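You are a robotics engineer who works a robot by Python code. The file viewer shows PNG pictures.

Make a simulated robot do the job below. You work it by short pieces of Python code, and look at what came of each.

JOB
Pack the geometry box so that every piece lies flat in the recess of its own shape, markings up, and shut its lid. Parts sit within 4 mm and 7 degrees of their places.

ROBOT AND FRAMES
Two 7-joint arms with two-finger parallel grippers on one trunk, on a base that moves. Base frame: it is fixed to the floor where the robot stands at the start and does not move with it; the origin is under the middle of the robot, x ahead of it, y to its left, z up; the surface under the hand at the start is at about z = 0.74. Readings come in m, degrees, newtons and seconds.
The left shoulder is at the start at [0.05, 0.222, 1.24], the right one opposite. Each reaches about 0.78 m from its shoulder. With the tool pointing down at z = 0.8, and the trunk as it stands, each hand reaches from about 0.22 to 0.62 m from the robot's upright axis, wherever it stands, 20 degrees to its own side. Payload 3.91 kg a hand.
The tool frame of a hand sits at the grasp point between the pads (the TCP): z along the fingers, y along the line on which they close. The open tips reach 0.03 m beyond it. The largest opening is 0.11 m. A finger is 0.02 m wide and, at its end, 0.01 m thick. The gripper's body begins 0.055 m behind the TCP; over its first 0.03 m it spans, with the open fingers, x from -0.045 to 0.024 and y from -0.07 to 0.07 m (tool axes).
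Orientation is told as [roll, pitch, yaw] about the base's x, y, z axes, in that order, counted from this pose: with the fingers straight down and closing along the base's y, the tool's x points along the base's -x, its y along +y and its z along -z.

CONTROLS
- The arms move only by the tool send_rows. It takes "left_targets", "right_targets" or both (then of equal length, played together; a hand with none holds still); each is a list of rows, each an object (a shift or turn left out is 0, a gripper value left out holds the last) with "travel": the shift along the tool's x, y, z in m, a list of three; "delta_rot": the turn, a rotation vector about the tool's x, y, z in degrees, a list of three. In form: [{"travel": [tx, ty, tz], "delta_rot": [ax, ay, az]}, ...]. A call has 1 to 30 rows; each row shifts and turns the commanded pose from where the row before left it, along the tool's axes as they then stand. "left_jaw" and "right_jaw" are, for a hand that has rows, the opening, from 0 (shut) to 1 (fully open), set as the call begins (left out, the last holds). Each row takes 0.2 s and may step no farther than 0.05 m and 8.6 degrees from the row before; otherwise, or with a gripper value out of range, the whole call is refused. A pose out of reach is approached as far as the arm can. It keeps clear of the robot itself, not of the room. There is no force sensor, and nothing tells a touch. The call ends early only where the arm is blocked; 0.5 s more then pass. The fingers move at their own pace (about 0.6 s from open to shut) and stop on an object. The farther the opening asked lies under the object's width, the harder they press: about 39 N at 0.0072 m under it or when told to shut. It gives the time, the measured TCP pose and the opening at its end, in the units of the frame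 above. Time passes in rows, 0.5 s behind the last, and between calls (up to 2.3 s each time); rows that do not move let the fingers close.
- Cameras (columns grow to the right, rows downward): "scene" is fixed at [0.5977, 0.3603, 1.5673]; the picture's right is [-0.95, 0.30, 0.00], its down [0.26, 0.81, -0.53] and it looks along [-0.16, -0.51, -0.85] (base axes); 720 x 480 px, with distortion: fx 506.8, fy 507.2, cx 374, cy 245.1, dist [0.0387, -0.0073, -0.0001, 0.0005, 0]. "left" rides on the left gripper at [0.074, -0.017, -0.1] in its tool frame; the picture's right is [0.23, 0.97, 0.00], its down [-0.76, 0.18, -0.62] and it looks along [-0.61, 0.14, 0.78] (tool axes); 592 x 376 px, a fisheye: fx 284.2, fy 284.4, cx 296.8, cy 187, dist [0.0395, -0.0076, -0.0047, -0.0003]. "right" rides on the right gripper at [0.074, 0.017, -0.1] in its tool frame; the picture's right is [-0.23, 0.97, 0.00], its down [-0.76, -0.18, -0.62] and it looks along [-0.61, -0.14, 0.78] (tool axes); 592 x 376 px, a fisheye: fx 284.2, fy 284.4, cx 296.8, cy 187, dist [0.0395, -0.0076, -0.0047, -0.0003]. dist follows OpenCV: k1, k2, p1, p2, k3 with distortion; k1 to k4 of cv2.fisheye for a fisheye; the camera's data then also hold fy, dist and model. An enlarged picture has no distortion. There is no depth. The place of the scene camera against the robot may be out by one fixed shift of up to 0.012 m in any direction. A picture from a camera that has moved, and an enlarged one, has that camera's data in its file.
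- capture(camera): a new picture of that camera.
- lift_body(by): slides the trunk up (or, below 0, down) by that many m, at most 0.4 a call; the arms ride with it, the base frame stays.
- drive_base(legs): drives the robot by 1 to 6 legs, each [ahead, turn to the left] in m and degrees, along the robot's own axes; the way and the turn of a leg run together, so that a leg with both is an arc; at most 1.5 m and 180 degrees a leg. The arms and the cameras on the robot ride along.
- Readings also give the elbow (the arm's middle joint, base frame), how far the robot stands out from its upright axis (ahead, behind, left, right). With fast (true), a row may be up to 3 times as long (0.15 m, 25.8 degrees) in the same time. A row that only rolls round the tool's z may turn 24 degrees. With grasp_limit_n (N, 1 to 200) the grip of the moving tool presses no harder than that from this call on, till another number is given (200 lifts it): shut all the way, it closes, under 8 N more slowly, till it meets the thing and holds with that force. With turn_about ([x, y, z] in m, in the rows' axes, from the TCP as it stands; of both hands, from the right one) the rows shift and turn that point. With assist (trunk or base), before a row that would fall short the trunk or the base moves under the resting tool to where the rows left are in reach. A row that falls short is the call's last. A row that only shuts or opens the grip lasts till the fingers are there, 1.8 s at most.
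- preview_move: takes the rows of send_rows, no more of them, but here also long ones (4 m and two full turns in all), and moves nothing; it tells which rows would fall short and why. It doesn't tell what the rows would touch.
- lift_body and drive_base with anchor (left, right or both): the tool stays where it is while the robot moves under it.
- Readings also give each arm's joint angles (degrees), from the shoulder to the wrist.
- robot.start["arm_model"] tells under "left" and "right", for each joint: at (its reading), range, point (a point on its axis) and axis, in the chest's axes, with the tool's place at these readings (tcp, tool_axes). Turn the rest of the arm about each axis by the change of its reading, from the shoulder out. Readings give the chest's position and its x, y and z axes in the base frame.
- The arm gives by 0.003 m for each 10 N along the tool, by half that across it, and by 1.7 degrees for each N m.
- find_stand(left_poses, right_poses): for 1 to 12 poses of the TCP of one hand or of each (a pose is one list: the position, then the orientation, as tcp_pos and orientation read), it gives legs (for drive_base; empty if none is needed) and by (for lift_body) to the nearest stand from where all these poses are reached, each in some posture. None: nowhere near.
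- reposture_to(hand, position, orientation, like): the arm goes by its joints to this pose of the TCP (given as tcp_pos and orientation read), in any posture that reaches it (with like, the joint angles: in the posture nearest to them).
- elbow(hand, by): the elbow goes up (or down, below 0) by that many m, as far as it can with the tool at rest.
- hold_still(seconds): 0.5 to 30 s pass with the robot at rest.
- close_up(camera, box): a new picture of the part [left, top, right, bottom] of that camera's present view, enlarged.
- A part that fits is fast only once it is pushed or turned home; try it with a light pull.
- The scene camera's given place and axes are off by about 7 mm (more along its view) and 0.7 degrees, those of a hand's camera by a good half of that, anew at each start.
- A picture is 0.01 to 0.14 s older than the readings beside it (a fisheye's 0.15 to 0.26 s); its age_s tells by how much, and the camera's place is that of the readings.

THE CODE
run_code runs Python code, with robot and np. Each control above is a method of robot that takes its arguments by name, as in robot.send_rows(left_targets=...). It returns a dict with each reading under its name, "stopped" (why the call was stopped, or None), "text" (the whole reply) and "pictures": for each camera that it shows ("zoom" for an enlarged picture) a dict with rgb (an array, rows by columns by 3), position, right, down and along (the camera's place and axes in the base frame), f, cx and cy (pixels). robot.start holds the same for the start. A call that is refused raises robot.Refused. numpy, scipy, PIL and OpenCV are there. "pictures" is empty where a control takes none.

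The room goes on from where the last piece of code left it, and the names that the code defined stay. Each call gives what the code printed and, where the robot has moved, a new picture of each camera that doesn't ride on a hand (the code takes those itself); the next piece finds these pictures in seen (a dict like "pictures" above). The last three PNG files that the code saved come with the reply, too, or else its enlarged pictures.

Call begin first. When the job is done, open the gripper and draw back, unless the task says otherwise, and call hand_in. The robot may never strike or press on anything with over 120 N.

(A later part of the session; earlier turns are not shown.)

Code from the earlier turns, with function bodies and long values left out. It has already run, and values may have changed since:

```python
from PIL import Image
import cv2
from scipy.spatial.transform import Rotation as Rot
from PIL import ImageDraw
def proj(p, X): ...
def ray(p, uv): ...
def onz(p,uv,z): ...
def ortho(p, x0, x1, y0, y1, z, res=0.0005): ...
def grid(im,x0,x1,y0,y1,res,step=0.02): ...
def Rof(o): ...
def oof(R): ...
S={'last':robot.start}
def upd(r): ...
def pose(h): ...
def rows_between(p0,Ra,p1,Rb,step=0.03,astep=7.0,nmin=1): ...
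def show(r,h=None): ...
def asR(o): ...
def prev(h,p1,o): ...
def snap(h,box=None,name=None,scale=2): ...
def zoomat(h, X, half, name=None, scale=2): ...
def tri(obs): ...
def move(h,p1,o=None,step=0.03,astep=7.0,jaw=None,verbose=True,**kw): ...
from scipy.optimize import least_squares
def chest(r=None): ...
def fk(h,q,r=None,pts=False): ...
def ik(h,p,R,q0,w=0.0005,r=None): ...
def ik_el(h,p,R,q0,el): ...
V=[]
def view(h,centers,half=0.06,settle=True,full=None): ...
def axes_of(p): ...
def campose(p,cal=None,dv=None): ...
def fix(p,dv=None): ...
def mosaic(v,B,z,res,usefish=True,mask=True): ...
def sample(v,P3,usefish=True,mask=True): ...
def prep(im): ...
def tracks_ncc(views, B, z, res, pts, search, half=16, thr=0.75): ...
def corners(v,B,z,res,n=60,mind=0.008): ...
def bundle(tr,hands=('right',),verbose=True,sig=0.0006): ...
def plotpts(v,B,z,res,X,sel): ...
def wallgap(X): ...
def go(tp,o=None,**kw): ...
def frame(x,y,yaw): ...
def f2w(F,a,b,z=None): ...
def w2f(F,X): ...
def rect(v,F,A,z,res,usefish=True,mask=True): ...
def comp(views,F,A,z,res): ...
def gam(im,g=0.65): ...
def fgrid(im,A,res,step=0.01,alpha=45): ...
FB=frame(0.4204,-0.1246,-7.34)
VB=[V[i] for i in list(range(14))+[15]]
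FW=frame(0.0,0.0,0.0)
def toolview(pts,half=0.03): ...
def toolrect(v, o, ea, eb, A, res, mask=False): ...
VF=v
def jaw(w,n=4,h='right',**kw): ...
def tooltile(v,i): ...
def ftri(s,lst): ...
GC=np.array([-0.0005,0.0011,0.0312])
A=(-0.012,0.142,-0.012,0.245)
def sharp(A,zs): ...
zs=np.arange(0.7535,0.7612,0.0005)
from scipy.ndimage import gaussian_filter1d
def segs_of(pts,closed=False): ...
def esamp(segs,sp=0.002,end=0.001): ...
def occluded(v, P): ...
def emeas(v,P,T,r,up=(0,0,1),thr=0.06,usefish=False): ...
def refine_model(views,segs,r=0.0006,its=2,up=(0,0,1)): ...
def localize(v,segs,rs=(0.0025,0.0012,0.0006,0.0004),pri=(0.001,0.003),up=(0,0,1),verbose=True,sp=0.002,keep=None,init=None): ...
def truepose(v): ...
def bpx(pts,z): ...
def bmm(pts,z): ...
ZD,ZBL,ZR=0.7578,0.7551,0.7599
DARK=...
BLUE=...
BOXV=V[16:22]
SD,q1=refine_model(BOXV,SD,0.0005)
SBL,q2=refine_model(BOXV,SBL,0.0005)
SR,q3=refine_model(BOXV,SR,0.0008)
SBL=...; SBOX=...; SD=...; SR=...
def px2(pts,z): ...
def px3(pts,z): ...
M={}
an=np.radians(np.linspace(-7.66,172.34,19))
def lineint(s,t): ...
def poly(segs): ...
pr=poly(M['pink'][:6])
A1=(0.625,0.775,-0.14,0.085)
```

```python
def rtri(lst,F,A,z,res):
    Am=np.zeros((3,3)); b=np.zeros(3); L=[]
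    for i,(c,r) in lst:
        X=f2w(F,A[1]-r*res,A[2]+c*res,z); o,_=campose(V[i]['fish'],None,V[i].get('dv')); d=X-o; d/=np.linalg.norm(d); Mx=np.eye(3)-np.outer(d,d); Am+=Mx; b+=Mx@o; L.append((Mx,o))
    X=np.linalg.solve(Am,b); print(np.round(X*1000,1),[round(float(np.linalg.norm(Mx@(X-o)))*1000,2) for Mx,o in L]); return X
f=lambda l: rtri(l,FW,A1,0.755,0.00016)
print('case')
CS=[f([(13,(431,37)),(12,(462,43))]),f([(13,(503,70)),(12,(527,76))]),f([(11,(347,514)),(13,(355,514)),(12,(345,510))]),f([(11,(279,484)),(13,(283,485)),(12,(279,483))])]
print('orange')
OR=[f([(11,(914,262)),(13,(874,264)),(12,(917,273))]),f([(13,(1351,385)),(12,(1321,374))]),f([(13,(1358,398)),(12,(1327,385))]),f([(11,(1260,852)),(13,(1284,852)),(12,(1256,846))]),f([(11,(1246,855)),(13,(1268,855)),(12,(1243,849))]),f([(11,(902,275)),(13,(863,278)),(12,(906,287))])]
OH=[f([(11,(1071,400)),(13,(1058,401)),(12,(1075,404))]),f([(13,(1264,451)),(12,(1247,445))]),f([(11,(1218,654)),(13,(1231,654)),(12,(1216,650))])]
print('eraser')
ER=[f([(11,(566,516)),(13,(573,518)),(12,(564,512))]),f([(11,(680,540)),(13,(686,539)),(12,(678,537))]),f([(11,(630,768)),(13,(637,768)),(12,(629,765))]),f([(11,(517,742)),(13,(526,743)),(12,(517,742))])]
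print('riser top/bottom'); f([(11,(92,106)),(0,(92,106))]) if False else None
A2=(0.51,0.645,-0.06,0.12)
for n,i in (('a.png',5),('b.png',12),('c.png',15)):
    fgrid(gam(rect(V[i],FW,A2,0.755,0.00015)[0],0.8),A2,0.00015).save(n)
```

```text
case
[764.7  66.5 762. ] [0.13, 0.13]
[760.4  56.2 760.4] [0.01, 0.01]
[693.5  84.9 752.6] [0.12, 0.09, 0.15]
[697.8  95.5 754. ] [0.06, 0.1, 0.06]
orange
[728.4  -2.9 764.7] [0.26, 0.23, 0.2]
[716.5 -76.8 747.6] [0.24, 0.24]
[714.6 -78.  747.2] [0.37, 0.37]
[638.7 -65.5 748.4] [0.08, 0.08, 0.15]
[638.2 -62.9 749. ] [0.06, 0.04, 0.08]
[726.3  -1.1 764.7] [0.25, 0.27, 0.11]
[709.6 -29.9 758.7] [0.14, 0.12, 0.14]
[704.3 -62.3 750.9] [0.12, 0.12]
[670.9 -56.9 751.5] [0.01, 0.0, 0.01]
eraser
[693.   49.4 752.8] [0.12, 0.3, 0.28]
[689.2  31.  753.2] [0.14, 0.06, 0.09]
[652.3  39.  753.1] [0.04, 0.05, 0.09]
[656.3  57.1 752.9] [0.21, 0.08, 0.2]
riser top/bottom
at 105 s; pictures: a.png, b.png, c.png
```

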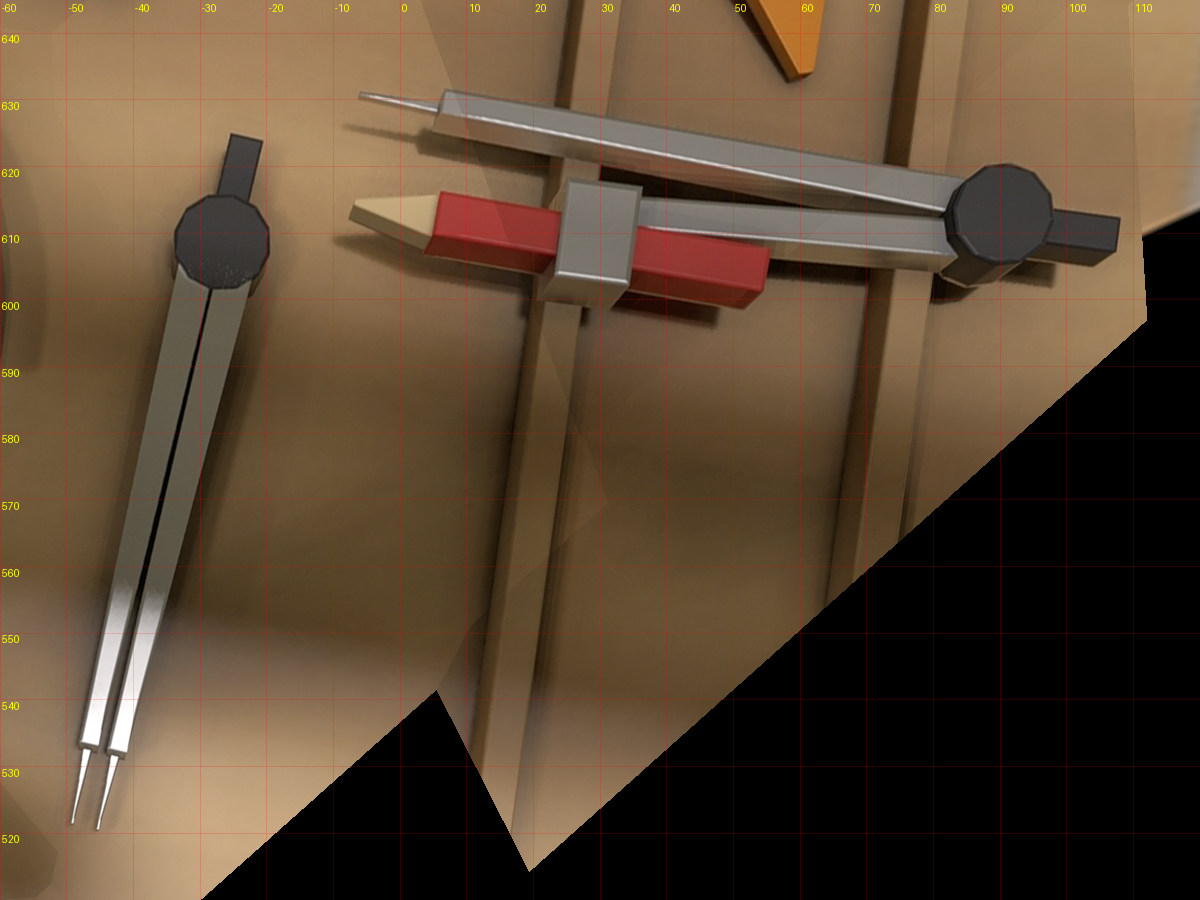

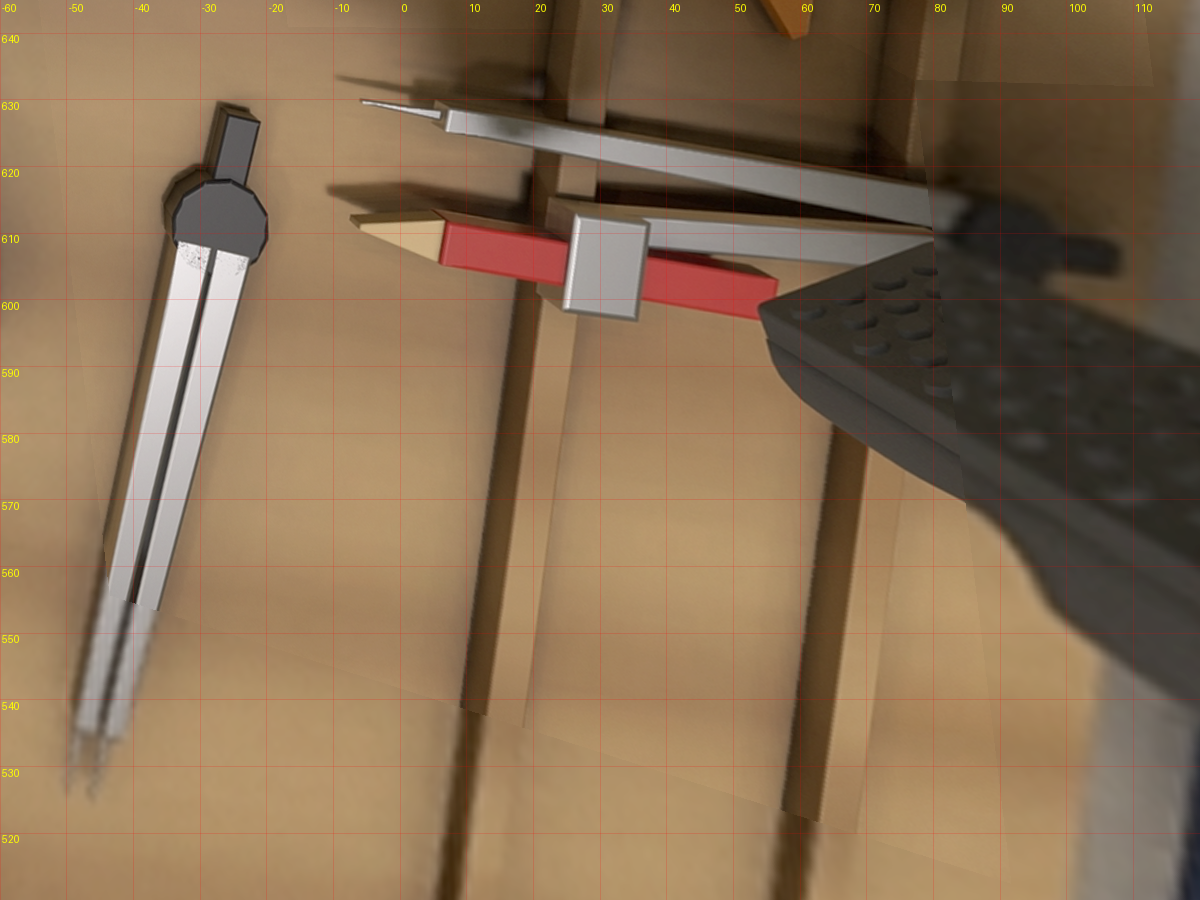

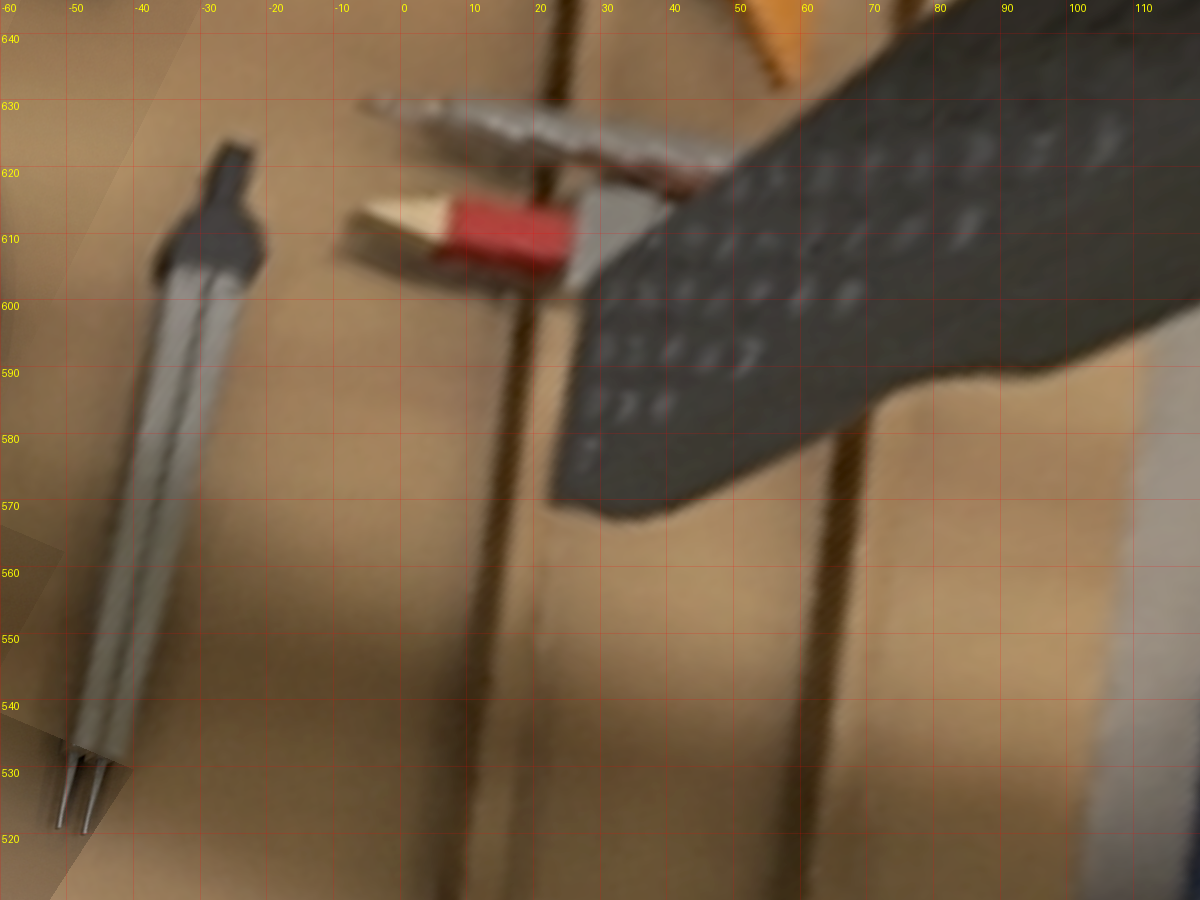

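```python
def rel(d=(0,0,0),drot=(0,0,0),n=None,h='right',about=None,jaww=None,step=0.01,astep=3.0,**kw):
    # shift d (base axes) and turn drot (deg, base axes) about the tool-frame point 'about'
    p0,Ra=pose(h); Rb=Rot.from_rotvec(np.radians(drot)).as_matrix()@Ra
    ab=np.zeros(3) if about is None else np.array(about)
    p1=p0+np.array(d,float)+Ra@ab-Rb@ab
    rows=rows_between(p0,Ra,p1,Rb,step,astep,n or 1)
    a={h+'_targets':rows}; a.update(kw)
    if jaww is not None: a[h+'_jaw']=jaww/0.11
    r=upd(robot.send_rows(**a))
    if r['stopped']: print('STOPPED',r['stopped'])
    return r
def tcp_for(tip,o):
    R=asR(o); return np.array(tip,float)-R@GC
def tipof(v):
    p,R=truepose(v); return p+R@GC,oof(R)
FLAT=M['ruler']+M['pink']+M['prot']
jaw(0.0)
go(tcp_for([0.562,0.085,0.775],[0,0,-97]),[0,0,-97])
go(tcp_for([0.562,0.085,0.752],[0,0,-97]),[0,0,-97],step=0.01)
CT=[[0.61,0.13,0.7556],[0.53,0.15,0.7556]]
for i in range(9):
    v=view('right',CT,half=0.05); localize(v,FLAT,verbose=False); t,o=tipof(v)
    print(i,'read',v['tcp'],'tip',np.round(t*1000,2),np.round(o,2),v['q'],np.round(v['dv'][:3]*1000,2))
    if i>0 and zprev-t[2]<0.0004: break
    zprev=t[2]; rel([0,0,-0.001])
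rel([0,0,0.03])
Image.fromarray(v['fish']['rgb']).save('a.png')
```

```text
right [0.5593, 0.0862, 0.8039] [-0.1, -0.2, -97.3] w 0.0 q [22.9, 47.3, -52.4, 103.3, 46.8, -81.6, 156.7]
   elbow [0.4001, -0.1488, 1.0523] (0.248, 0.373)
right [0.5618, 0.0866, 0.785] [0.1, 0.5, -96.6] w 0.0 q [22.1, 45.7, -53.1, 99.4, 45.6, -78.3, 154.4]
   elbow [0.4017, -0.1434, 1.0434] (0.254, 0.372)
0 read [0.5618 0.0866 0.7854] tip [564.82  86.73 753.86] [  0.19   0.57 -96.55] (424, 0.8160377358490566) [ 1.85  0.45 -0.34]
1 read [0.5623 0.086  0.7843] tip [563.35  85.51 753.58] [  0.15   0.6  -96.63] (431, 0.8236658932714617) [-0.11 -0.19  0.48]
at 113 s; pictures: scene, a.png
```

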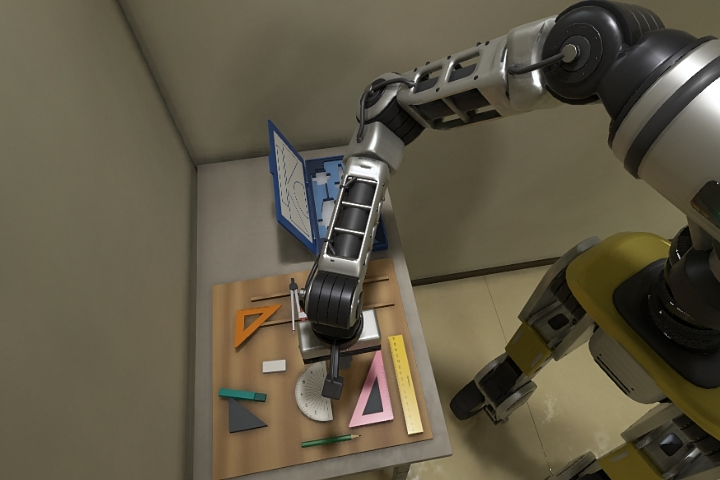

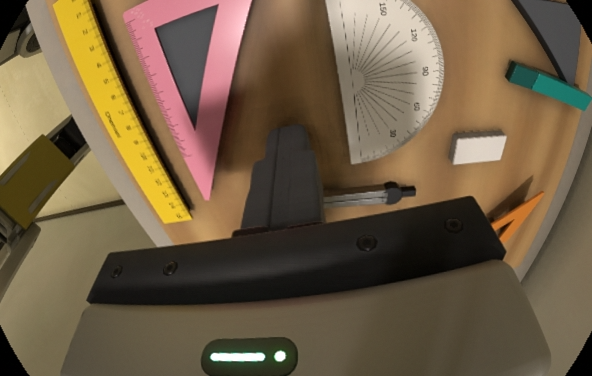

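```python
def look(segs,centers,half=0.05,tag='',**kw):
    v=view('right',centers,half=half); localize(v,segs,verbose=False,**kw); t,o=tipof(v)
    print(tag,'v%d'%v['id'],'read',v['tcp'],np.round(oof(v['R']),1),'tip',np.round(t*1000,2),np.round(o,2),'q %d %.2f'%v['q'],'dv',np.round(v['dv'][:3]*1000,2),S['last']['robot x, y, heading'],S['last']['chest position'])
    return v
for i in range(3): look(FLAT,CT,tag='rest')
for d in ([0.001,0,0],[0.001,0,0],[-0.001,0,0],[-0.001,0,0],[0,0.001,0],[0,0.001,0],[0,-0.001,0],[0,-0.001,0],[0,0,-0.001],[0,0,-0.001],[0,0,0.001]):
    rel(d); look(FLAT,CT,tag=str(d))
```

```text
rest v30 read [0.563  0.086  0.8142] [  0.2   0.6 -96.6] tip [563.95  84.97 781.28] [  0.23   0.64 -96.5 ] q 393 0.83 dv [-0.25 -0.74 -1.72] [0.1528, 0.2295, 14.9] [0.1528, 0.2296, 1.2428]
rest v31 read [0.563  0.0858 0.8141] [  0.2   0.5 -96.6] tip [563.91  84.71 781.2 ] [  0.23   0.53 -96.5 ] q 395 0.85 dv [-0.28 -0.74 -1.7 ] [0.1528, 0.2295, 14.9] [0.1528, 0.2296, 1.2428]
rest v32 read [0.563  0.0858 0.8141] [  0.2   0.5 -96.6] tip [563.9   84.69 781.18] [  0.23   0.53 -96.5 ] q 395 0.84 dv [-0.29 -0.76 -1.73] [0.1528, 0.2295, 14.9] [0.1528, 0.2296, 1.2428]
[0.001, 0, 0] v33 read [0.563  0.0859 0.8141] [  0.2   0.5 -96.6] tip [563.9   84.84 781.19] [  0.23   0.54 -96.5 ] q 393 0.84 dv [-0.29 -0.72 -1.71] [0.1528, 0.2295, 14.9] [0.1528, 0.2296, 1.2428]
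[0.001, 0, 0] v34 read [0.5634 0.0861 0.8131] [  0.2   0.6 -96.6] tip [565.18  85.44 781.94] [  0.15   0.62 -96.57] q 400 0.83 dv [ 0.63 -0.37  0.05] [0.1528, 0.2295, 14.9] [0.1528, 0.2296, 1.2428]
[-0.001, 0, 0] v35 read [0.5631 0.0865 0.8134] [  0.2   0.5 -96.6] tip [564.83  85.64 782.05] [  0.16   0.56 -96.6 ] q 395 0.84 dv [ 0.57 -0.53 -0.15] [0.1528, 0.2295, 14.9] [0.1528, 0.2296, 1.2428]
[-0.001, 0, 0] v36 read [0.5618 0.086  0.8125] [  0.2   0.5 -96.6] tip [562.33  85.56 782.12] [  0.21   0.55 -96.64] q 401 0.84 dv [-0.65 -0.1   0.82] [0.1528, 0.2295, 14.9] [0.1528, 0.2296, 1.2428]
[0, 0.001, 0] v37 read [0.5625 0.0875 0.8144] [  0.2   0.5 -96.6] tip [562.99  87.88 782.2 ] [  0.25   0.53 -96.53] q 398 0.84 dv [-0.71  0.73 -1.  ] [0.1528, 0.2295, 14.9] [0.1528, 0.2296, 1.2428]
[0, 0.001, 0] v38 read [0.5623 0.0881 0.814 ] [  0.2   0.6 -96.6] tip [563.83  87.38 782.31] [  0.17   0.62 -96.55] q 396 0.84 dv [ 0.37 -0.42 -0.49] [0.1528, 0.2295, 14.9] [0.1528, 0.2296, 1.2428]
[0, -0.001, 0] v39 read [0.5632 0.086  0.8137] [  0.2   0.5 -96.6] tip [564.32  86.37 782.46] [  0.18   0.54 -96.63] q 400 0.84 dv [-0.04  0.72 -0.04] [0.1528, 0.2295, 14.9] [0.1528, 0.2296, 1.2428]
[0, -0.001, 0] v40 read [0.5613 0.0844 0.8135] [  0.2   0.5 -96.6] tip [562.81  84.73 781.94] [  0.19   0.53 -96.58] q 396 0.83 dv [ 0.34  0.68 -0.36] [0.1528, 0.2295, 14.9] [0.1528, 0.2296, 1.2428]
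[0, 0, -0.001] v41 read [0.5617 0.086  0.8136] [  0.2   0.5 -96.6] tip [562.33  85.92 783.73] [  0.17   0.46 -96.6 ] q 404 0.83 dv [-0.52  0.31  1.33] [0.1528, 0.2295, 14.9] [0.1528, 0.2296, 1.2428]
[0, 0, -0.001] v42 read [0.5614 0.0852 0.8119] [  0.2   0.5 -96.6] tip [562.94  84.47 780.67] [  0.19   0.54 -96.52] q 400 0.83 dv [ 0.37 -0.39 -0.03] [0.1528, 0.2295, 14.9] [0.1528, 0.2296, 1.2428]
[0, 0, 0.001] v43 read [0.562  0.086  0.8119] [  0.2   0.5 -96.6] tip [563.4   86.17 781.22] [  0.12   0.54 -96.59] q 404 0.84 dv [0.26 0.51 0.52] [0.1528, 0.2295, 14.9] [0.1528, 0.2296, 1.2428]
at 125 s; pictures: scene, 374_zoom.png, 378_zoom.png, 379_zoom.png
```

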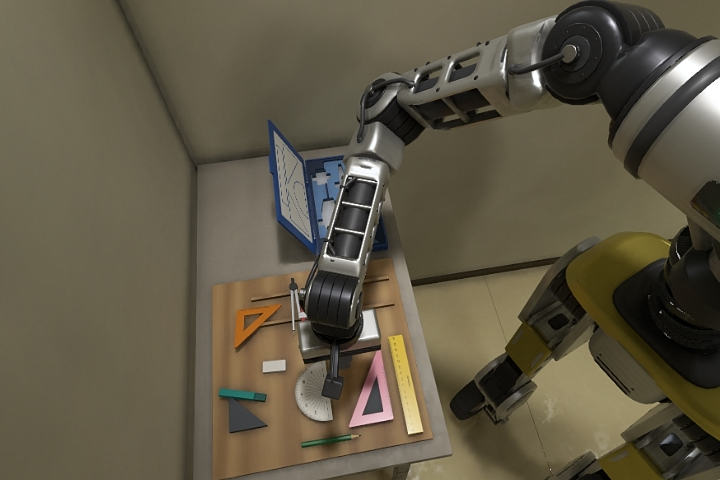

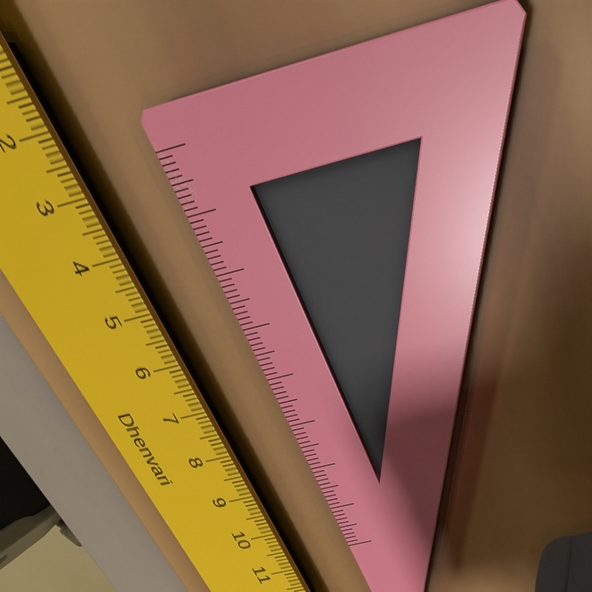

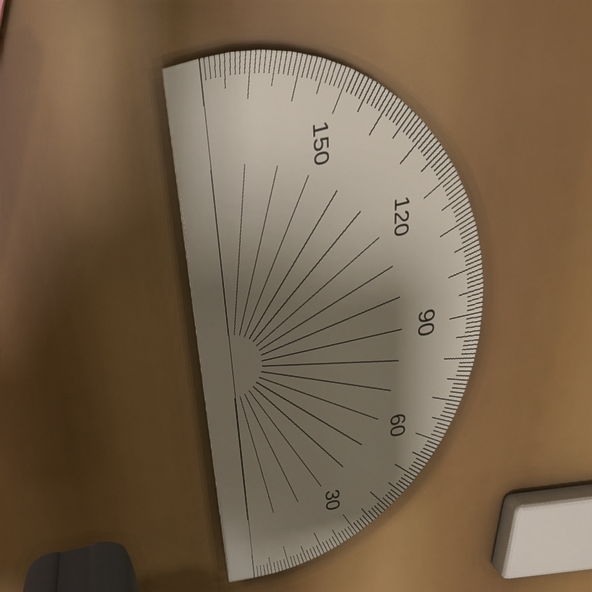

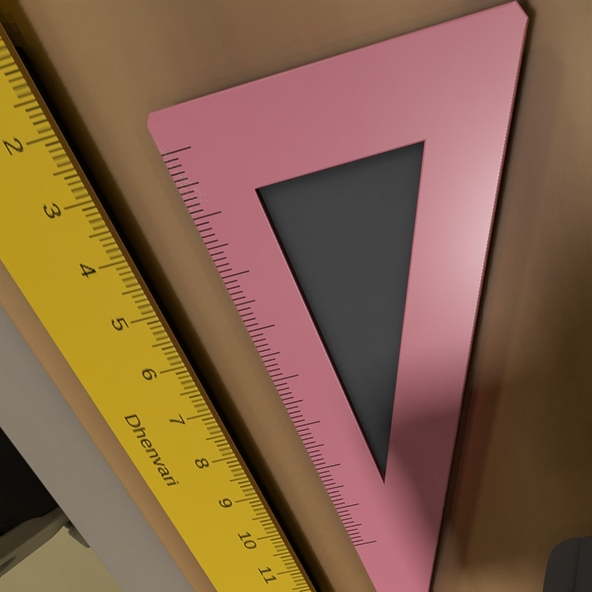

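```python
O=[];Rr=[]
for v in V:
    f=v['fish']; o=v['R'].T@(f['position']-v['tcp']); O.append(o); Rr.append(v['R'].T@axes_of(f))
O=np.array(O); print(np.round(O[28:]*1000,2)); print(O.mean(0),O.std(0))
Rm=Rot.from_matrix(np.array(Rr)).mean(); print(np.degrees((Rm.inv()*Rot.from_matrix(np.array(Rr))).as_rotvec()).std(0)); print(Rm.as_matrix())
for v in V[30:]:
    c,C=campose(v['fish'],None,v['dv']); print(v['id'],np.round(c*1000,2),v['fish']['position'],v['tiles'][-1]['position'])
```

```text
[[  72.73   16.11  -99.49]
 [  74.09   17.24  -98.7 ]
 [  74.51   18.23 -101.26]
 [  74.43   18.22 -101.39]
 [  74.43   18.22 -101.39]
 [  74.33   18.23 -101.39]
 [  73.63   17.72  -99.67]
 [  73.49   17.12 -100.6 ]
 [  74.07   18.66 -100.49]
 [  72.46   18.64 -100.41]
 [  74.24   17.75 -100.27]
 [  73.36   16.93 -100.21]
 [  74.11   18.15 -100.79]
 [  72.73   18.6   -98.  ]
 [  74.38   17.92  -99.89]
 [  72.43   18.45 -100.41]]
[ 0.0736  0.0174 -0.0998] [0.0008 0.001  0.0011]
[0.0698 0.0926 0.0634]
[[-0.2275 -0.7611 -0.6074]
 [ 0.9738 -0.1772 -0.1426]
 [ 0.0009 -0.6239  0.7815]]
30 [592.58 155.4  919.15] [0.5892 0.1569 0.9163] [0.5892 0.1569 0.9163]
31 [592.56 155.31 919.06] [0.5892 0.1568 0.9162] [0.5892 0.1568 0.9162]
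32 [592.55 155.29 919.04] [0.5892 0.1568 0.9162] [0.5892 0.1568 0.9162]
33 [592.55 155.33 919.05] [0.5892 0.1568 0.9162] [0.5892 0.1568 0.9162]
34 [593.5  155.05 918.17] [0.589  0.1562 0.9136] [0.589  0.1562 0.9136]
35 [592.55 155.32 919.13] [0.5881 0.1567 0.9147] [0.5881 0.1567 0.9147]
36 [591.59 155.64 919.1 ] [0.5884 0.1566 0.9137] [0.5884 0.1566 0.9137]
37 [591.84 156.48 919.06] [0.5889 0.1565 0.9155] [0.5889 0.1565 0.9155]
38 [592.18 157.62 919.14] [0.588  0.1588 0.9151] [0.588  0.1588 0.9151]
39 [591.84 155.99 919.12] [0.588  0.1561 0.9146] [0.588  0.1561 0.9146]
40 [591.55 155.   919.18] [0.5874 0.1551 0.915 ] [0.5874 0.1551 0.915 ]
41 [591.46 154.93 918.08] [0.5881 0.1553 0.9123] [0.5881 0.1553 0.9123]
42 [591.41 155.02 917.03] [0.5873 0.1562 0.9125] [0.5873 0.1562 0.9125]
43 [592.4  154.68 918.07] [0.5882 0.155  0.913 ] [0.5882 0.155  0.913 ]
at 125 s; pictures: none, as the robot has not moved
```

```python
MR=Rm.as_matrix(); MO=np.array([0.074,0.017,-0.1])
def retool(v):
    # tool pose from the camera's data; the view's correction is kept
    f=v['fish']; R=axes_of(f)@MR.T; tcp=f['position']-R@MO; dv=v.get('dv')
    if dv is not None:
        Rv=Rot.from_rotvec(dv[3:]).as_matrix(); dv=dv.copy(); dv[:3]+=(Rv-np.eye(3))@(tcp-f['tcp']); v['dv']=dv
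    v['tcp']=tcp; v['R']=R
    for p in [f]+v['tiles']: p['tcp']=tcp; p['R']=R
for v in V: retool(v)
print('+front',ftri(1,[(0,0,(187,164)),(1,0,(219,165)),(2,0,(230,156)),(3,0,(381,121)),(4,0,(309,137))]))
print('-front',ftri(-1,[(0,1,(322,120)),(1,1,(283,148)),(2,1,(272,151)),(3,0,(131,176)),(4,0,(199,161))]))
print('-back',ftri(-1,[(0,1,(388,243)),(1,1,(352,298)),(2,1,(335,301)),(3,0,(182,322))]))
GC=np.array([0.0,-0.0002,0.0298])
_view=view
def view(h,centers,half=0.06,settle=True):
    v=_view(h,centers,half,settle)
    if h=='right': retool(v)
    return v
S['est']=truepose(V[-1])
def send(rows,jaww=None,**kw):
    p,R=S['est']; r=None
    for i in range(0,len(rows),30):
        a={'right_targets':rows[i:i+30]}; a.update(kw)
        if jaww is not None: a['right_jaw']=float(np.clip(jaww/0.11,0,1))
        r=upd(robot.send_rows(**a))
        for w in rows[i:i+30]:
            p=p+R@np.array(w['travel']); R=R@Rot.from_rotvec(np.radians(w.get('delta_rot',[0,0,0]))).as_matrix()
        pm,Rm_=pose('right'); e=np.linalg.norm(pm-p); ea=np.degrees(Rot.from_matrix(Rm_.T@R).magnitude())
        S['est']=(p,R)
        if r['stopped'] or e>0.005 or ea>1.5:
            print('!! off by',round(e,4),round(ea,1),r['text']); S['est']=(pm,Rm_); raise RuntimeError('move fell short')
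    return r
def tipnow(): p,R=S['est']; return p+R@GC,R
def to(tip,o=None,step=0.025,astep=6.0,jaww=None,quiet=False,**kw):
    p0,Ra=S['est']; Rb=Ra if o is None else asR(o)
    r=send(rows_between(p0,Ra,np.array(tip,float)-Rb@GC,Rb,step,astep),jaww,**kw)
    if not quiet: print('to',np.round(np.array(tip)*1000,1),'read',r['right_tcp_pos'],r['right_orientation'],'w',r['right_grip_width'],'q',r['right_joint angles'],'elbow',wallgap(r['right_elbow'])[0])
    return r
def by(d,**kw): return to(tipnow()[0]+np.array(d,float),**kw)
def look(segs,centers,half=0.05,tag='',use=True,**kw):
    v=view('right',centers,half=half); pe,Re=S['est']
    init=np.r_[pe-v['tcp'],Rot.from_matrix(Re@v['R'].T).as_rotvec()]*0.5
    localize(v,segs,verbose=False,init=init,**kw); t,o=tipof(v)
    print(tag,'v%d'%v['id'],'tip',np.round(t*1000,2),np.round(o,2),'q %d %.2f'%v['q'],'dv',np.round(v['dv'][:3]*1000,2),'vs est',np.round((t-tipnow()[0])*1000,2),'w',v['w'])
    if use and v['q'][0]>40 and v['q'][1]>0.5: S['est']=truepose(v)
    return v
look(FLAT,CT)
to([0.562,0.085,0.749],[0,0,-97],step=0.008); look(FLAT,CT)
for i in range(6):
    z0=tipnow()[0][2]; by([0,0,-0.001],quiet=True); v=look(FLAT,CT)
    if z0-tipnow()[0][2]<0.0004: break
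by([0,0,0.003]); look(FLAT,CT)
by([0,0,0.03])
Image.fromarray(v['fish']['rgb']).save('a.png')
```

```text
+front (array([ 9.7252,  0.7061, 29.531 ]), [0.07, 0.1, 0.11, 0.04, 0.1])
-front (array([ 9.3044, -1.1683, 30.0795]), [0.1, 0.09, 0.07, 0.06, 0.03])
-back (array([-9.4707, -0.9094, 29.1916]), [0.15, 0.47, 0.19, 0.5])
 v44 tip [563.37  85.05 783.03] [  0.12   0.53 -96.59] q 400 0.84 dv [0.34 0.5  0.51] vs est [-0.02 -0.01 -0.01] w 0.0
to [562.  85. 749.] read [0.5605, 0.0861, 0.7787] [0.0, -0.2, -97.1] w 0.0 q [22.3, 45.3, -54.0, 98.5, 45.2, -77.9, 155.1] elbow 0.255
 v45 tip [561.    86.01 748.26] [ -0.02   0.04 -97.08] q 433 0.81 dv [ 0.62  0.46 -0.99] vs est [-1.    1.01 -0.74] w 0.0
 v46 tip [561.21  85.68 746.94] [ -0.02   0.02 -97.09] q 437 0.82 dv [-0.06 -0.17 -0.98] vs est [ 0.21 -0.33 -0.32] w 0.0
 v47 tip [561.98  85.41 746.24] [ -0.05   0.03 -97.07] q 442 0.79 dv [-0.49 -0.82 -0.42] vs est [ 0.77 -0.27  0.3 ] w 0.0
 v48 tip [561.31  85.94 746.23] [  0.04   0.05 -97.09] q 441 0.81 dv [0.86 0.31 0.48] vs est [-0.67  0.52  0.99] w 0.0
to [561.3  85.9 749.2] read [0.5603, 0.0865, 0.7781] [-0.1, -0.1, -97.1] w 0.0 q [22.2, 45.2, -53.9, 98.4, 45.1, -77.9, 155.1] elbow 0.256
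 v49 tip [561.14  86.01 748.03] [ -0.05   0.02 -97.07] q 436 0.82 dv [-0.14  0.02 -0.66] vs est [-0.17  0.07 -1.2 ] w 0.0
to [561.1  86.  778. ] read [0.56, 0.0862, 0.8084] [0.0, -0.1, -97.1] w 0.0 q [23.1, 47.4, -52.1, 104.0, 47.0, -82.2, 156.7] elbow 0.25
at 133 s; pictures: scene, a.png
```

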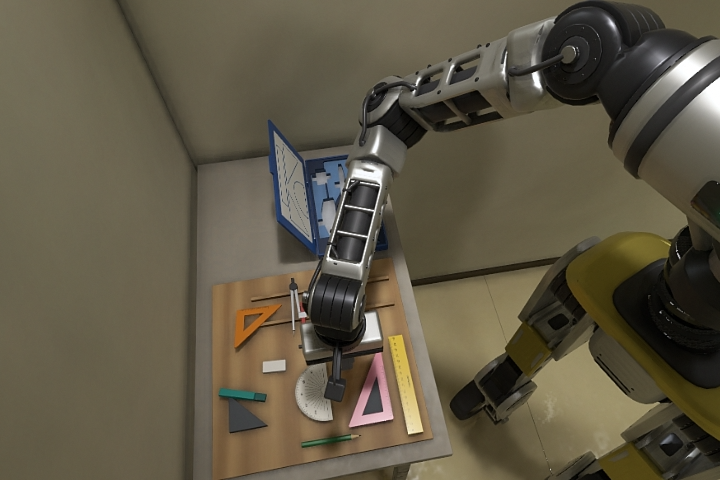

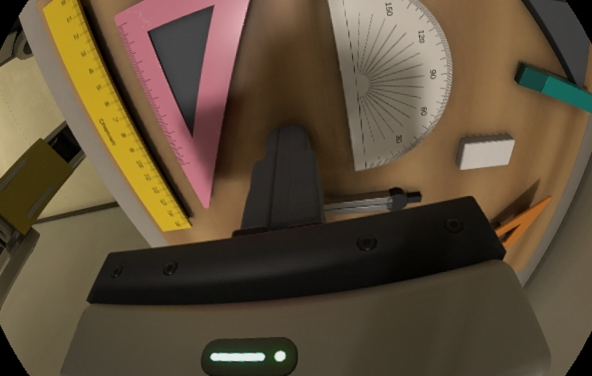

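```python
def plane_fit(P):
    P=np.array(P); c=np.linalg.lstsq(np.c_[P[:,:2],np.ones(len(P))],P[:,2],rcond=None)[0]; return c
def refine3d(views,segs,its=3,r=0.0008):
    # planar piece: plane (3) and an offset at both ends of each edge
    segs=[s.copy() for s in segs]; c=plane_fit(np.concatenate(segs))
    for it in range(its):
        for s in segs: s[:,2]=s[:,:2]@c[:2]+c[2]
        up=np.array([-c[0],-c[1],1]); up/=np.linalg.norm(up)
        P,T,I,U=esamp(segs,0.001); ob=[]
        for v in views:
            s,ok,N,_=emeas(v,P,T,r,up); o,_=campose(v['fish'],None,v['dv']); D=P+s[:,None]*N-o
            ob.append((np.tile(o,(ok.sum(),1)),D[ok],np.where(ok)[0]))
        O=np.concatenate([a[0] for a in ob]); D=np.concatenate([a[1] for a in ob]); J=np.concatenate([a[2] for a in ob]); cen=P.mean(0)
        n=np.cross(D,T[J]); n/=np.linalg.norm(n,axis=1,keepdims=True)
        def f(x):
            off=x[3:].reshape(-1,2); Q=P[J]+N[J]*(off[I[J],0]*(1-U[J])+off[I[J],1]*U[J])[:,None]
            Q[:,2]+=x[0]+(P[J,:2]-cen[:2])@x[1:3]/0.05
            return np.r_[np.sum(n*(Q-O),1)/0.0001,x/0.001,(off[:,0]-off[:,1])/0.0003]
        so=least_squares(f,np.zeros(3+2*len(segs)),loss='cauchy',x_scale=1e-4); x=so.x; off=x[3:].reshape(-1,2)
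        for k,s in enumerate(segs):
            s+=N[I==k][0]*off[k][:,None]; s[:,2]+=x[0]+(s[:,:2]-cen[:2])@x[1:3]/0.05
        c=plane_fit(np.concatenate(segs)); r*=0.65
    print('res',np.median(np.abs(so.fun[:len(J)]))*0.1,'n',len(J),'plane',c)
    return segs,c
M['orange'],PO=refine3d(VB,segs_of(OR,True)+segs_of(OH,True))
for sl in (slice(0,6),slice(6,9)):
    pr=poly(M['orange'][sl]); print(pr*1000,np.linalg.norm(pr-np.roll(pr,1,0),axis=1)*1000)
M['case'],PC=refine3d(VB,segs_of(CS,True)); pr=poly(M['case']); print(pr*1000,np.linalg.norm(pr-np.roll(pr,1,0),axis=1)*1000)
M['eraser'],PE=refine3d(VB,segs_of(ER,True)); pr=poly(M['eraser']); print(pr*1000,np.linalg.norm(pr-np.roll(pr,1,0),axis=1)*1000)
# gripper body's lower front edge
q=fix(VF['fish']); q['position']=VF['R'].T@(q['position']-VF['tcp'])
for k in ('right','down','along'): q[k]=VF['R'].T@q[k]
print('body corners',onz(q,[[204/2,503/2],[948/2,393/2]],-0.055)*1000)
def ftr(lst):
    return tri([(fix(V[i]['fish'],V[i].get('dv')),np.array(uv)/2) for i,uv in lst])
ims=[cv2.resize(gam(V[i]['fish']['rgb'],0.8),(1184,752),interpolation=cv2.INTER_CUBIC) for i in (16,17,20)]
for n,im in zip('abc',ims): Image.fromarray(im).save(n+'.png')
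```

```text
res 0.06958371131715602 n 2015 plane [0.0211 0.2343 0.7499]
[[728.7057  -3.0227 764.5236]
 [716.6739 -77.0154 746.9365]
 [714.8628 -78.199  746.621 ]
 [638.4864 -65.5642 747.9689]
 [638.0475 -63.055  748.5475]
 [726.5798  -1.244  764.8954]] [  2.7967  76.9999   2.1864  77.4262   2.6121 109.2054]
[[710.0601 -30.2584 757.75  ]
 [704.73   -62.6165 750.0575]
 [670.8181 -57.0947 750.6353]] [48.0701 33.6843 34.3633]
res 0.051350920444667894 n 1034 plane [0.1863 0.1519 0.6093]
[[765.1281  66.6306 761.9368]
 [760.8789  55.8966 759.5144]
 [694.3362  84.9107 751.5269]
 [698.4607  95.6408 753.9255]] [73.1459 11.7959 73.0312 11.743 ]
res 0.043459496761134864 n 1020 plane [0.0085 0.0017 0.7469]
[[693.2353  49.4516 752.8975]
 [689.419   30.9423 752.8328]
 [652.3821  38.8249 752.5313]
 [656.2205  57.4012 752.5964]] [37.8601 18.8988 37.8677 18.9687]
body corners [[ 22.8828 -59.1446 -55.    ]
 [ 21.5207  55.961  -55.    ]]
at 133 s; pictures: a.png, b.png, c.png
```

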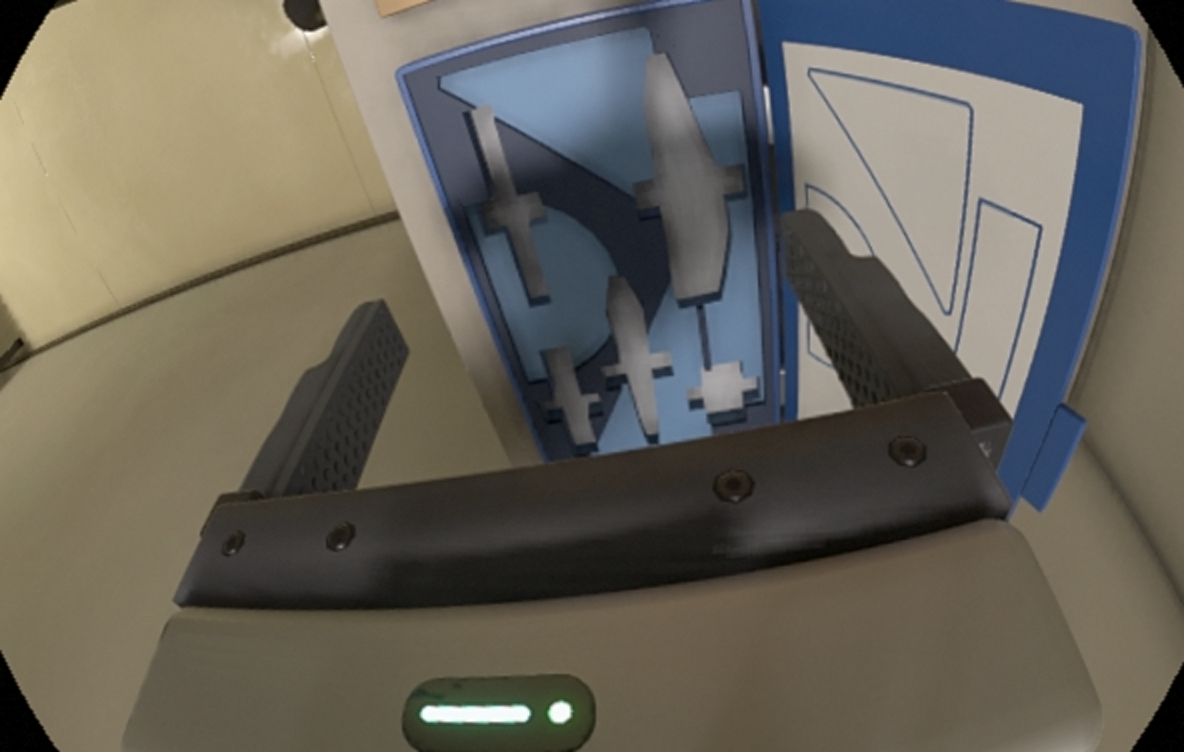

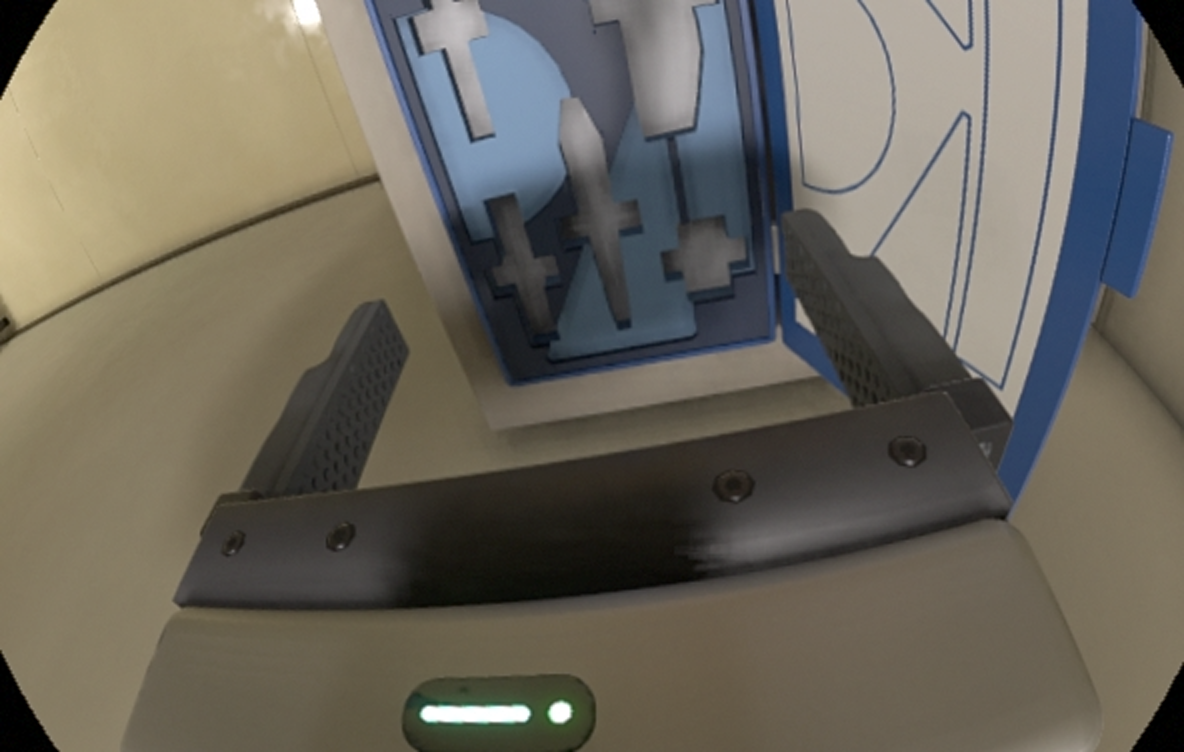

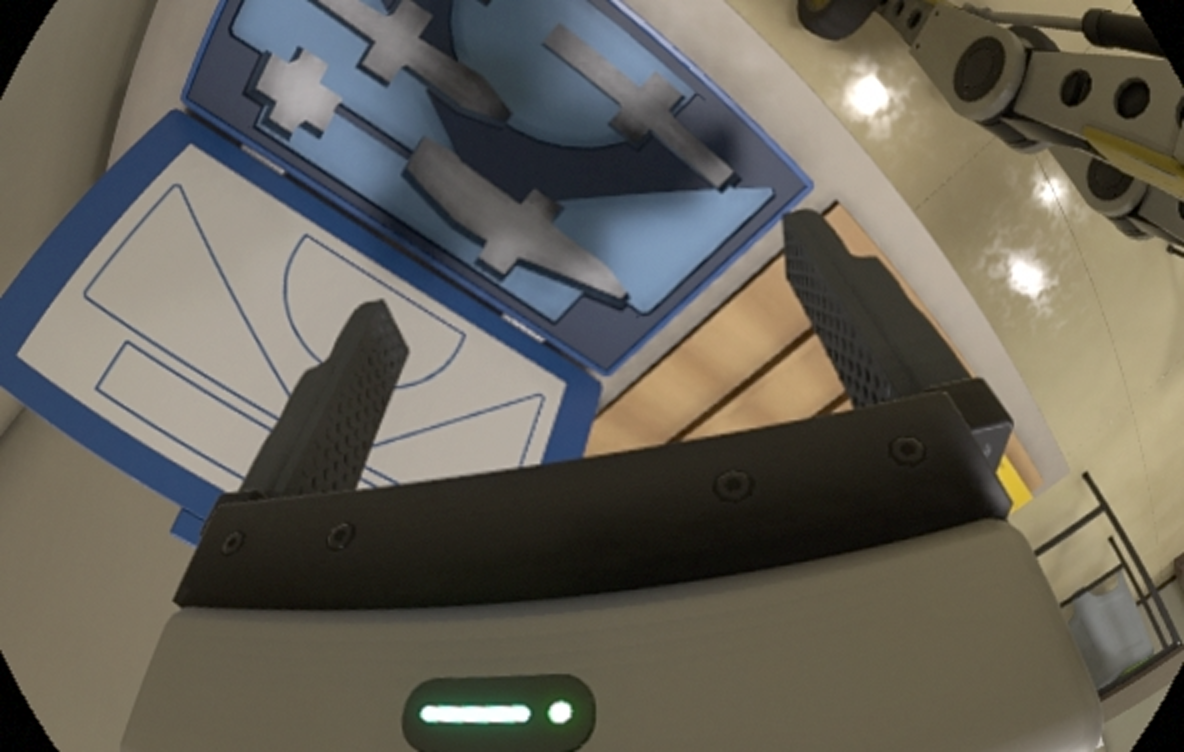

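```python
def inbox(X): ab=w2f(FB,X); return np.round(np.array([ab[1],ab[0],X[2]])*1000,1)
LID=[]
for n,l in dict(otip=[(16,(810,72)),(20,(541,396))],oapex=[(16,(947,314)),(17,(967,47)),(21,(236,309))],ptip=[(17,(964,113)),(21,(206,264))],rl=[(16,(1041,228)),(21,(247,459))],rr=[(20,(97,389)),(21,(22,78))],
   tabL_in=[(16,(1064,404)),(17,(1135,118)),(21,(113,393))],tabL_out=[(16,(1086,419)),(17,(1172,132)),(21,(93,413))],tabR_out=[(16,(1041,511)),(17,(1133,296)),(21,(11,297))],tabR_in=[(16,(1023,497)),(17,(1103,282)),(21,(35,274))]).items():
    X,e=ftr(l); LID.append(X); print(n,inbox(X),e)
L=np.array([inbox(x) for x in LID[:5]]); c=np.polyfit(L[:,2]-760,L[:,1],1); print(c,np.degrees(np.arctan(c[0])))
for z in (0.74,0.742): print('table corner',inbox(onz(fix(V[17]['fish'],V[17]['dv']),[[493/2,430/2]],z)[0]))
print([inbox(x) for x in onz(fix(V[16]['fish'],V[16]['dv']),[[398/2,213/2],[100/2,322/2]],0.0)])
```

```text
otip [ 25.9 141.7 783.6] [0.05, 0.05]
oapex [ 90.  164.5 843.2] [0.33, 0.32, 0.63]
ptip [107.1 164.  843.9] [0.25, 0.25]
rl [ 50.  174.7 867. ] [0.31, 0.31]
rr [180.6 172.7 867.6] [0.21, 0.21]
tabL_in [ 96.  183.9 884.4] [0.48, 0.4, 0.23]
tabL_out [ 96.  187.5 891.9] [0.16, 0.5, 0.47]
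tabR_out [134.6 185.5 893. ] [0.1, 0.25, 0.35]
tabR_in [135.2 182.2 885.4] [0.54, 0.16, 0.68]
[  0.3817 132.5773] 20.893119726299737
table corner [276.2 -30.5 740. ]
table corner [274.4 -29.6 742. ]
[array([ 286.6, -371. ,    0. ]), array([  284.9, -1327.9,     0. ])]
at 133 s; pictures: none, as the robot has not moved
```

```python
BY=-7.68
def Rz(a): return Rot.from_euler('z',a,degrees=True).as_matrix()
def overlay(v,X,half,segs_list,name='a.png',size=1000,g=0.75):
    # view from the camera, centred on X, with model edges drawn on
    c,C=campose(v['fish'],None,v.get('dv')); d=np.array(X,float)-c; L=np.linalg.norm(d); d/=L
    e1=C[:,0]-d*(C[:,0]@d); e1/=np.linalg.norm(e1); e2=np.cross(d,e1)
    u=(np.arange(size)-size/2)*2*half/size; U,W=np.meshgrid(u,u)
    im,_=sample(v,np.array(X,float)+U[...,None]*e1+W[...,None]*e2,True,False)
    I=Image.fromarray(gam(im,g)); dr=ImageDraw.Draw(I,'RGBA')
    for segs,col in segs_list:
        for s in segs:
            q=s-c; k=L/(q@d); xy=np.c_[(q@e1)*k,(q@e2)*k]*size/(2*half)+size/2
            dr.line([tuple(xy[0]),tuple(xy[1])],fill=col,width=1)
    if name: I.save(name)
    return I
RED=(255,0,0,170); YEL=(255,255,0,170); GRN=(0,255,0,190)
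def xf(T,segs): return [s@T[0].T+T[1] for s in segs]
def inv(T): return (T[0].T,-T[0].T@T[1])
def mul(A,B): return (A[0]@B[0],A[0]@B[1]+A[1])
def toolT(pr): return (pr[1],pr[0])
pe=poly(M['eraser']); ec=pe.mean(0); ed=(pe[0]+pe[1]-pe[2]-pe[3]); eyaw=np.degrees(np.arctan2(ed[1],ed[0])); ed/=np.linalg.norm(ed); print(ec,eyaw)
g=ec-ed*0.003
to([0.60,0.07,0.80],[0,0,-50],jaww=0.032)
to([g[0],g[1],0.775],[0,0,eyaw])
BG=M['prot']+M['orange']+M['eraser']+M['case']
v=look(BG,[[0.625,0.10,0.755],ec,[0.68,-0.04,0.755]],half=0.045)
to([g[0],g[1],0.757],[0,0,eyaw],step=0.008)
v=look(BG,[[0.625,0.10,0.755],ec,[0.68,-0.04,0.755]],half=0.045)
overlay(v,ec,0.05,[(BG,RED)])
```

```text
[0.6728 0.0442 0.7527] -12.068087779095965
to [600.  70. 800.] read [0.6002, 0.0694, 0.831] [-0.4, -0.4, -49.9] w 0.0322 q [33.9, 50.9, -58.5, 99.5, 55.3, -80.7, 106.7] elbow 0.248
to [669.9  44.8 775. ] read [0.6705, 0.0465, 0.8057] [-0.2, 0.3, -11.9] w 0.0322 q [41.7, 45.8, -62.3, 77.8, 60.5, -74.6, 54.8] elbow 0.279
 v50 tip [670.38  45.49 775.57] [ -0.2    0.32 -11.91] q 190 0.95 dv [-0.45  0.57  0.61] vs est [0.5  0.7  0.57] w 0.0322
to [669.9  44.8 757. ] read [0.6682, 0.0436, 0.7867] [-0.2, -0.4, -12.0] w 0.0322 q [41.1, 44.8, -64.4, 75.3, 59.8, -71.1, 54.9] elbow 0.282
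 v51 tip [668.85  43.95 756.9 ] [ -0.21  -0.12 -11.93] q 181 0.95 dv [-0.09  0.08 -0.51] vs est [-1.03 -0.83 -0.1 ] w 0.0322
at 139 s; pictures: scene, a.png
```

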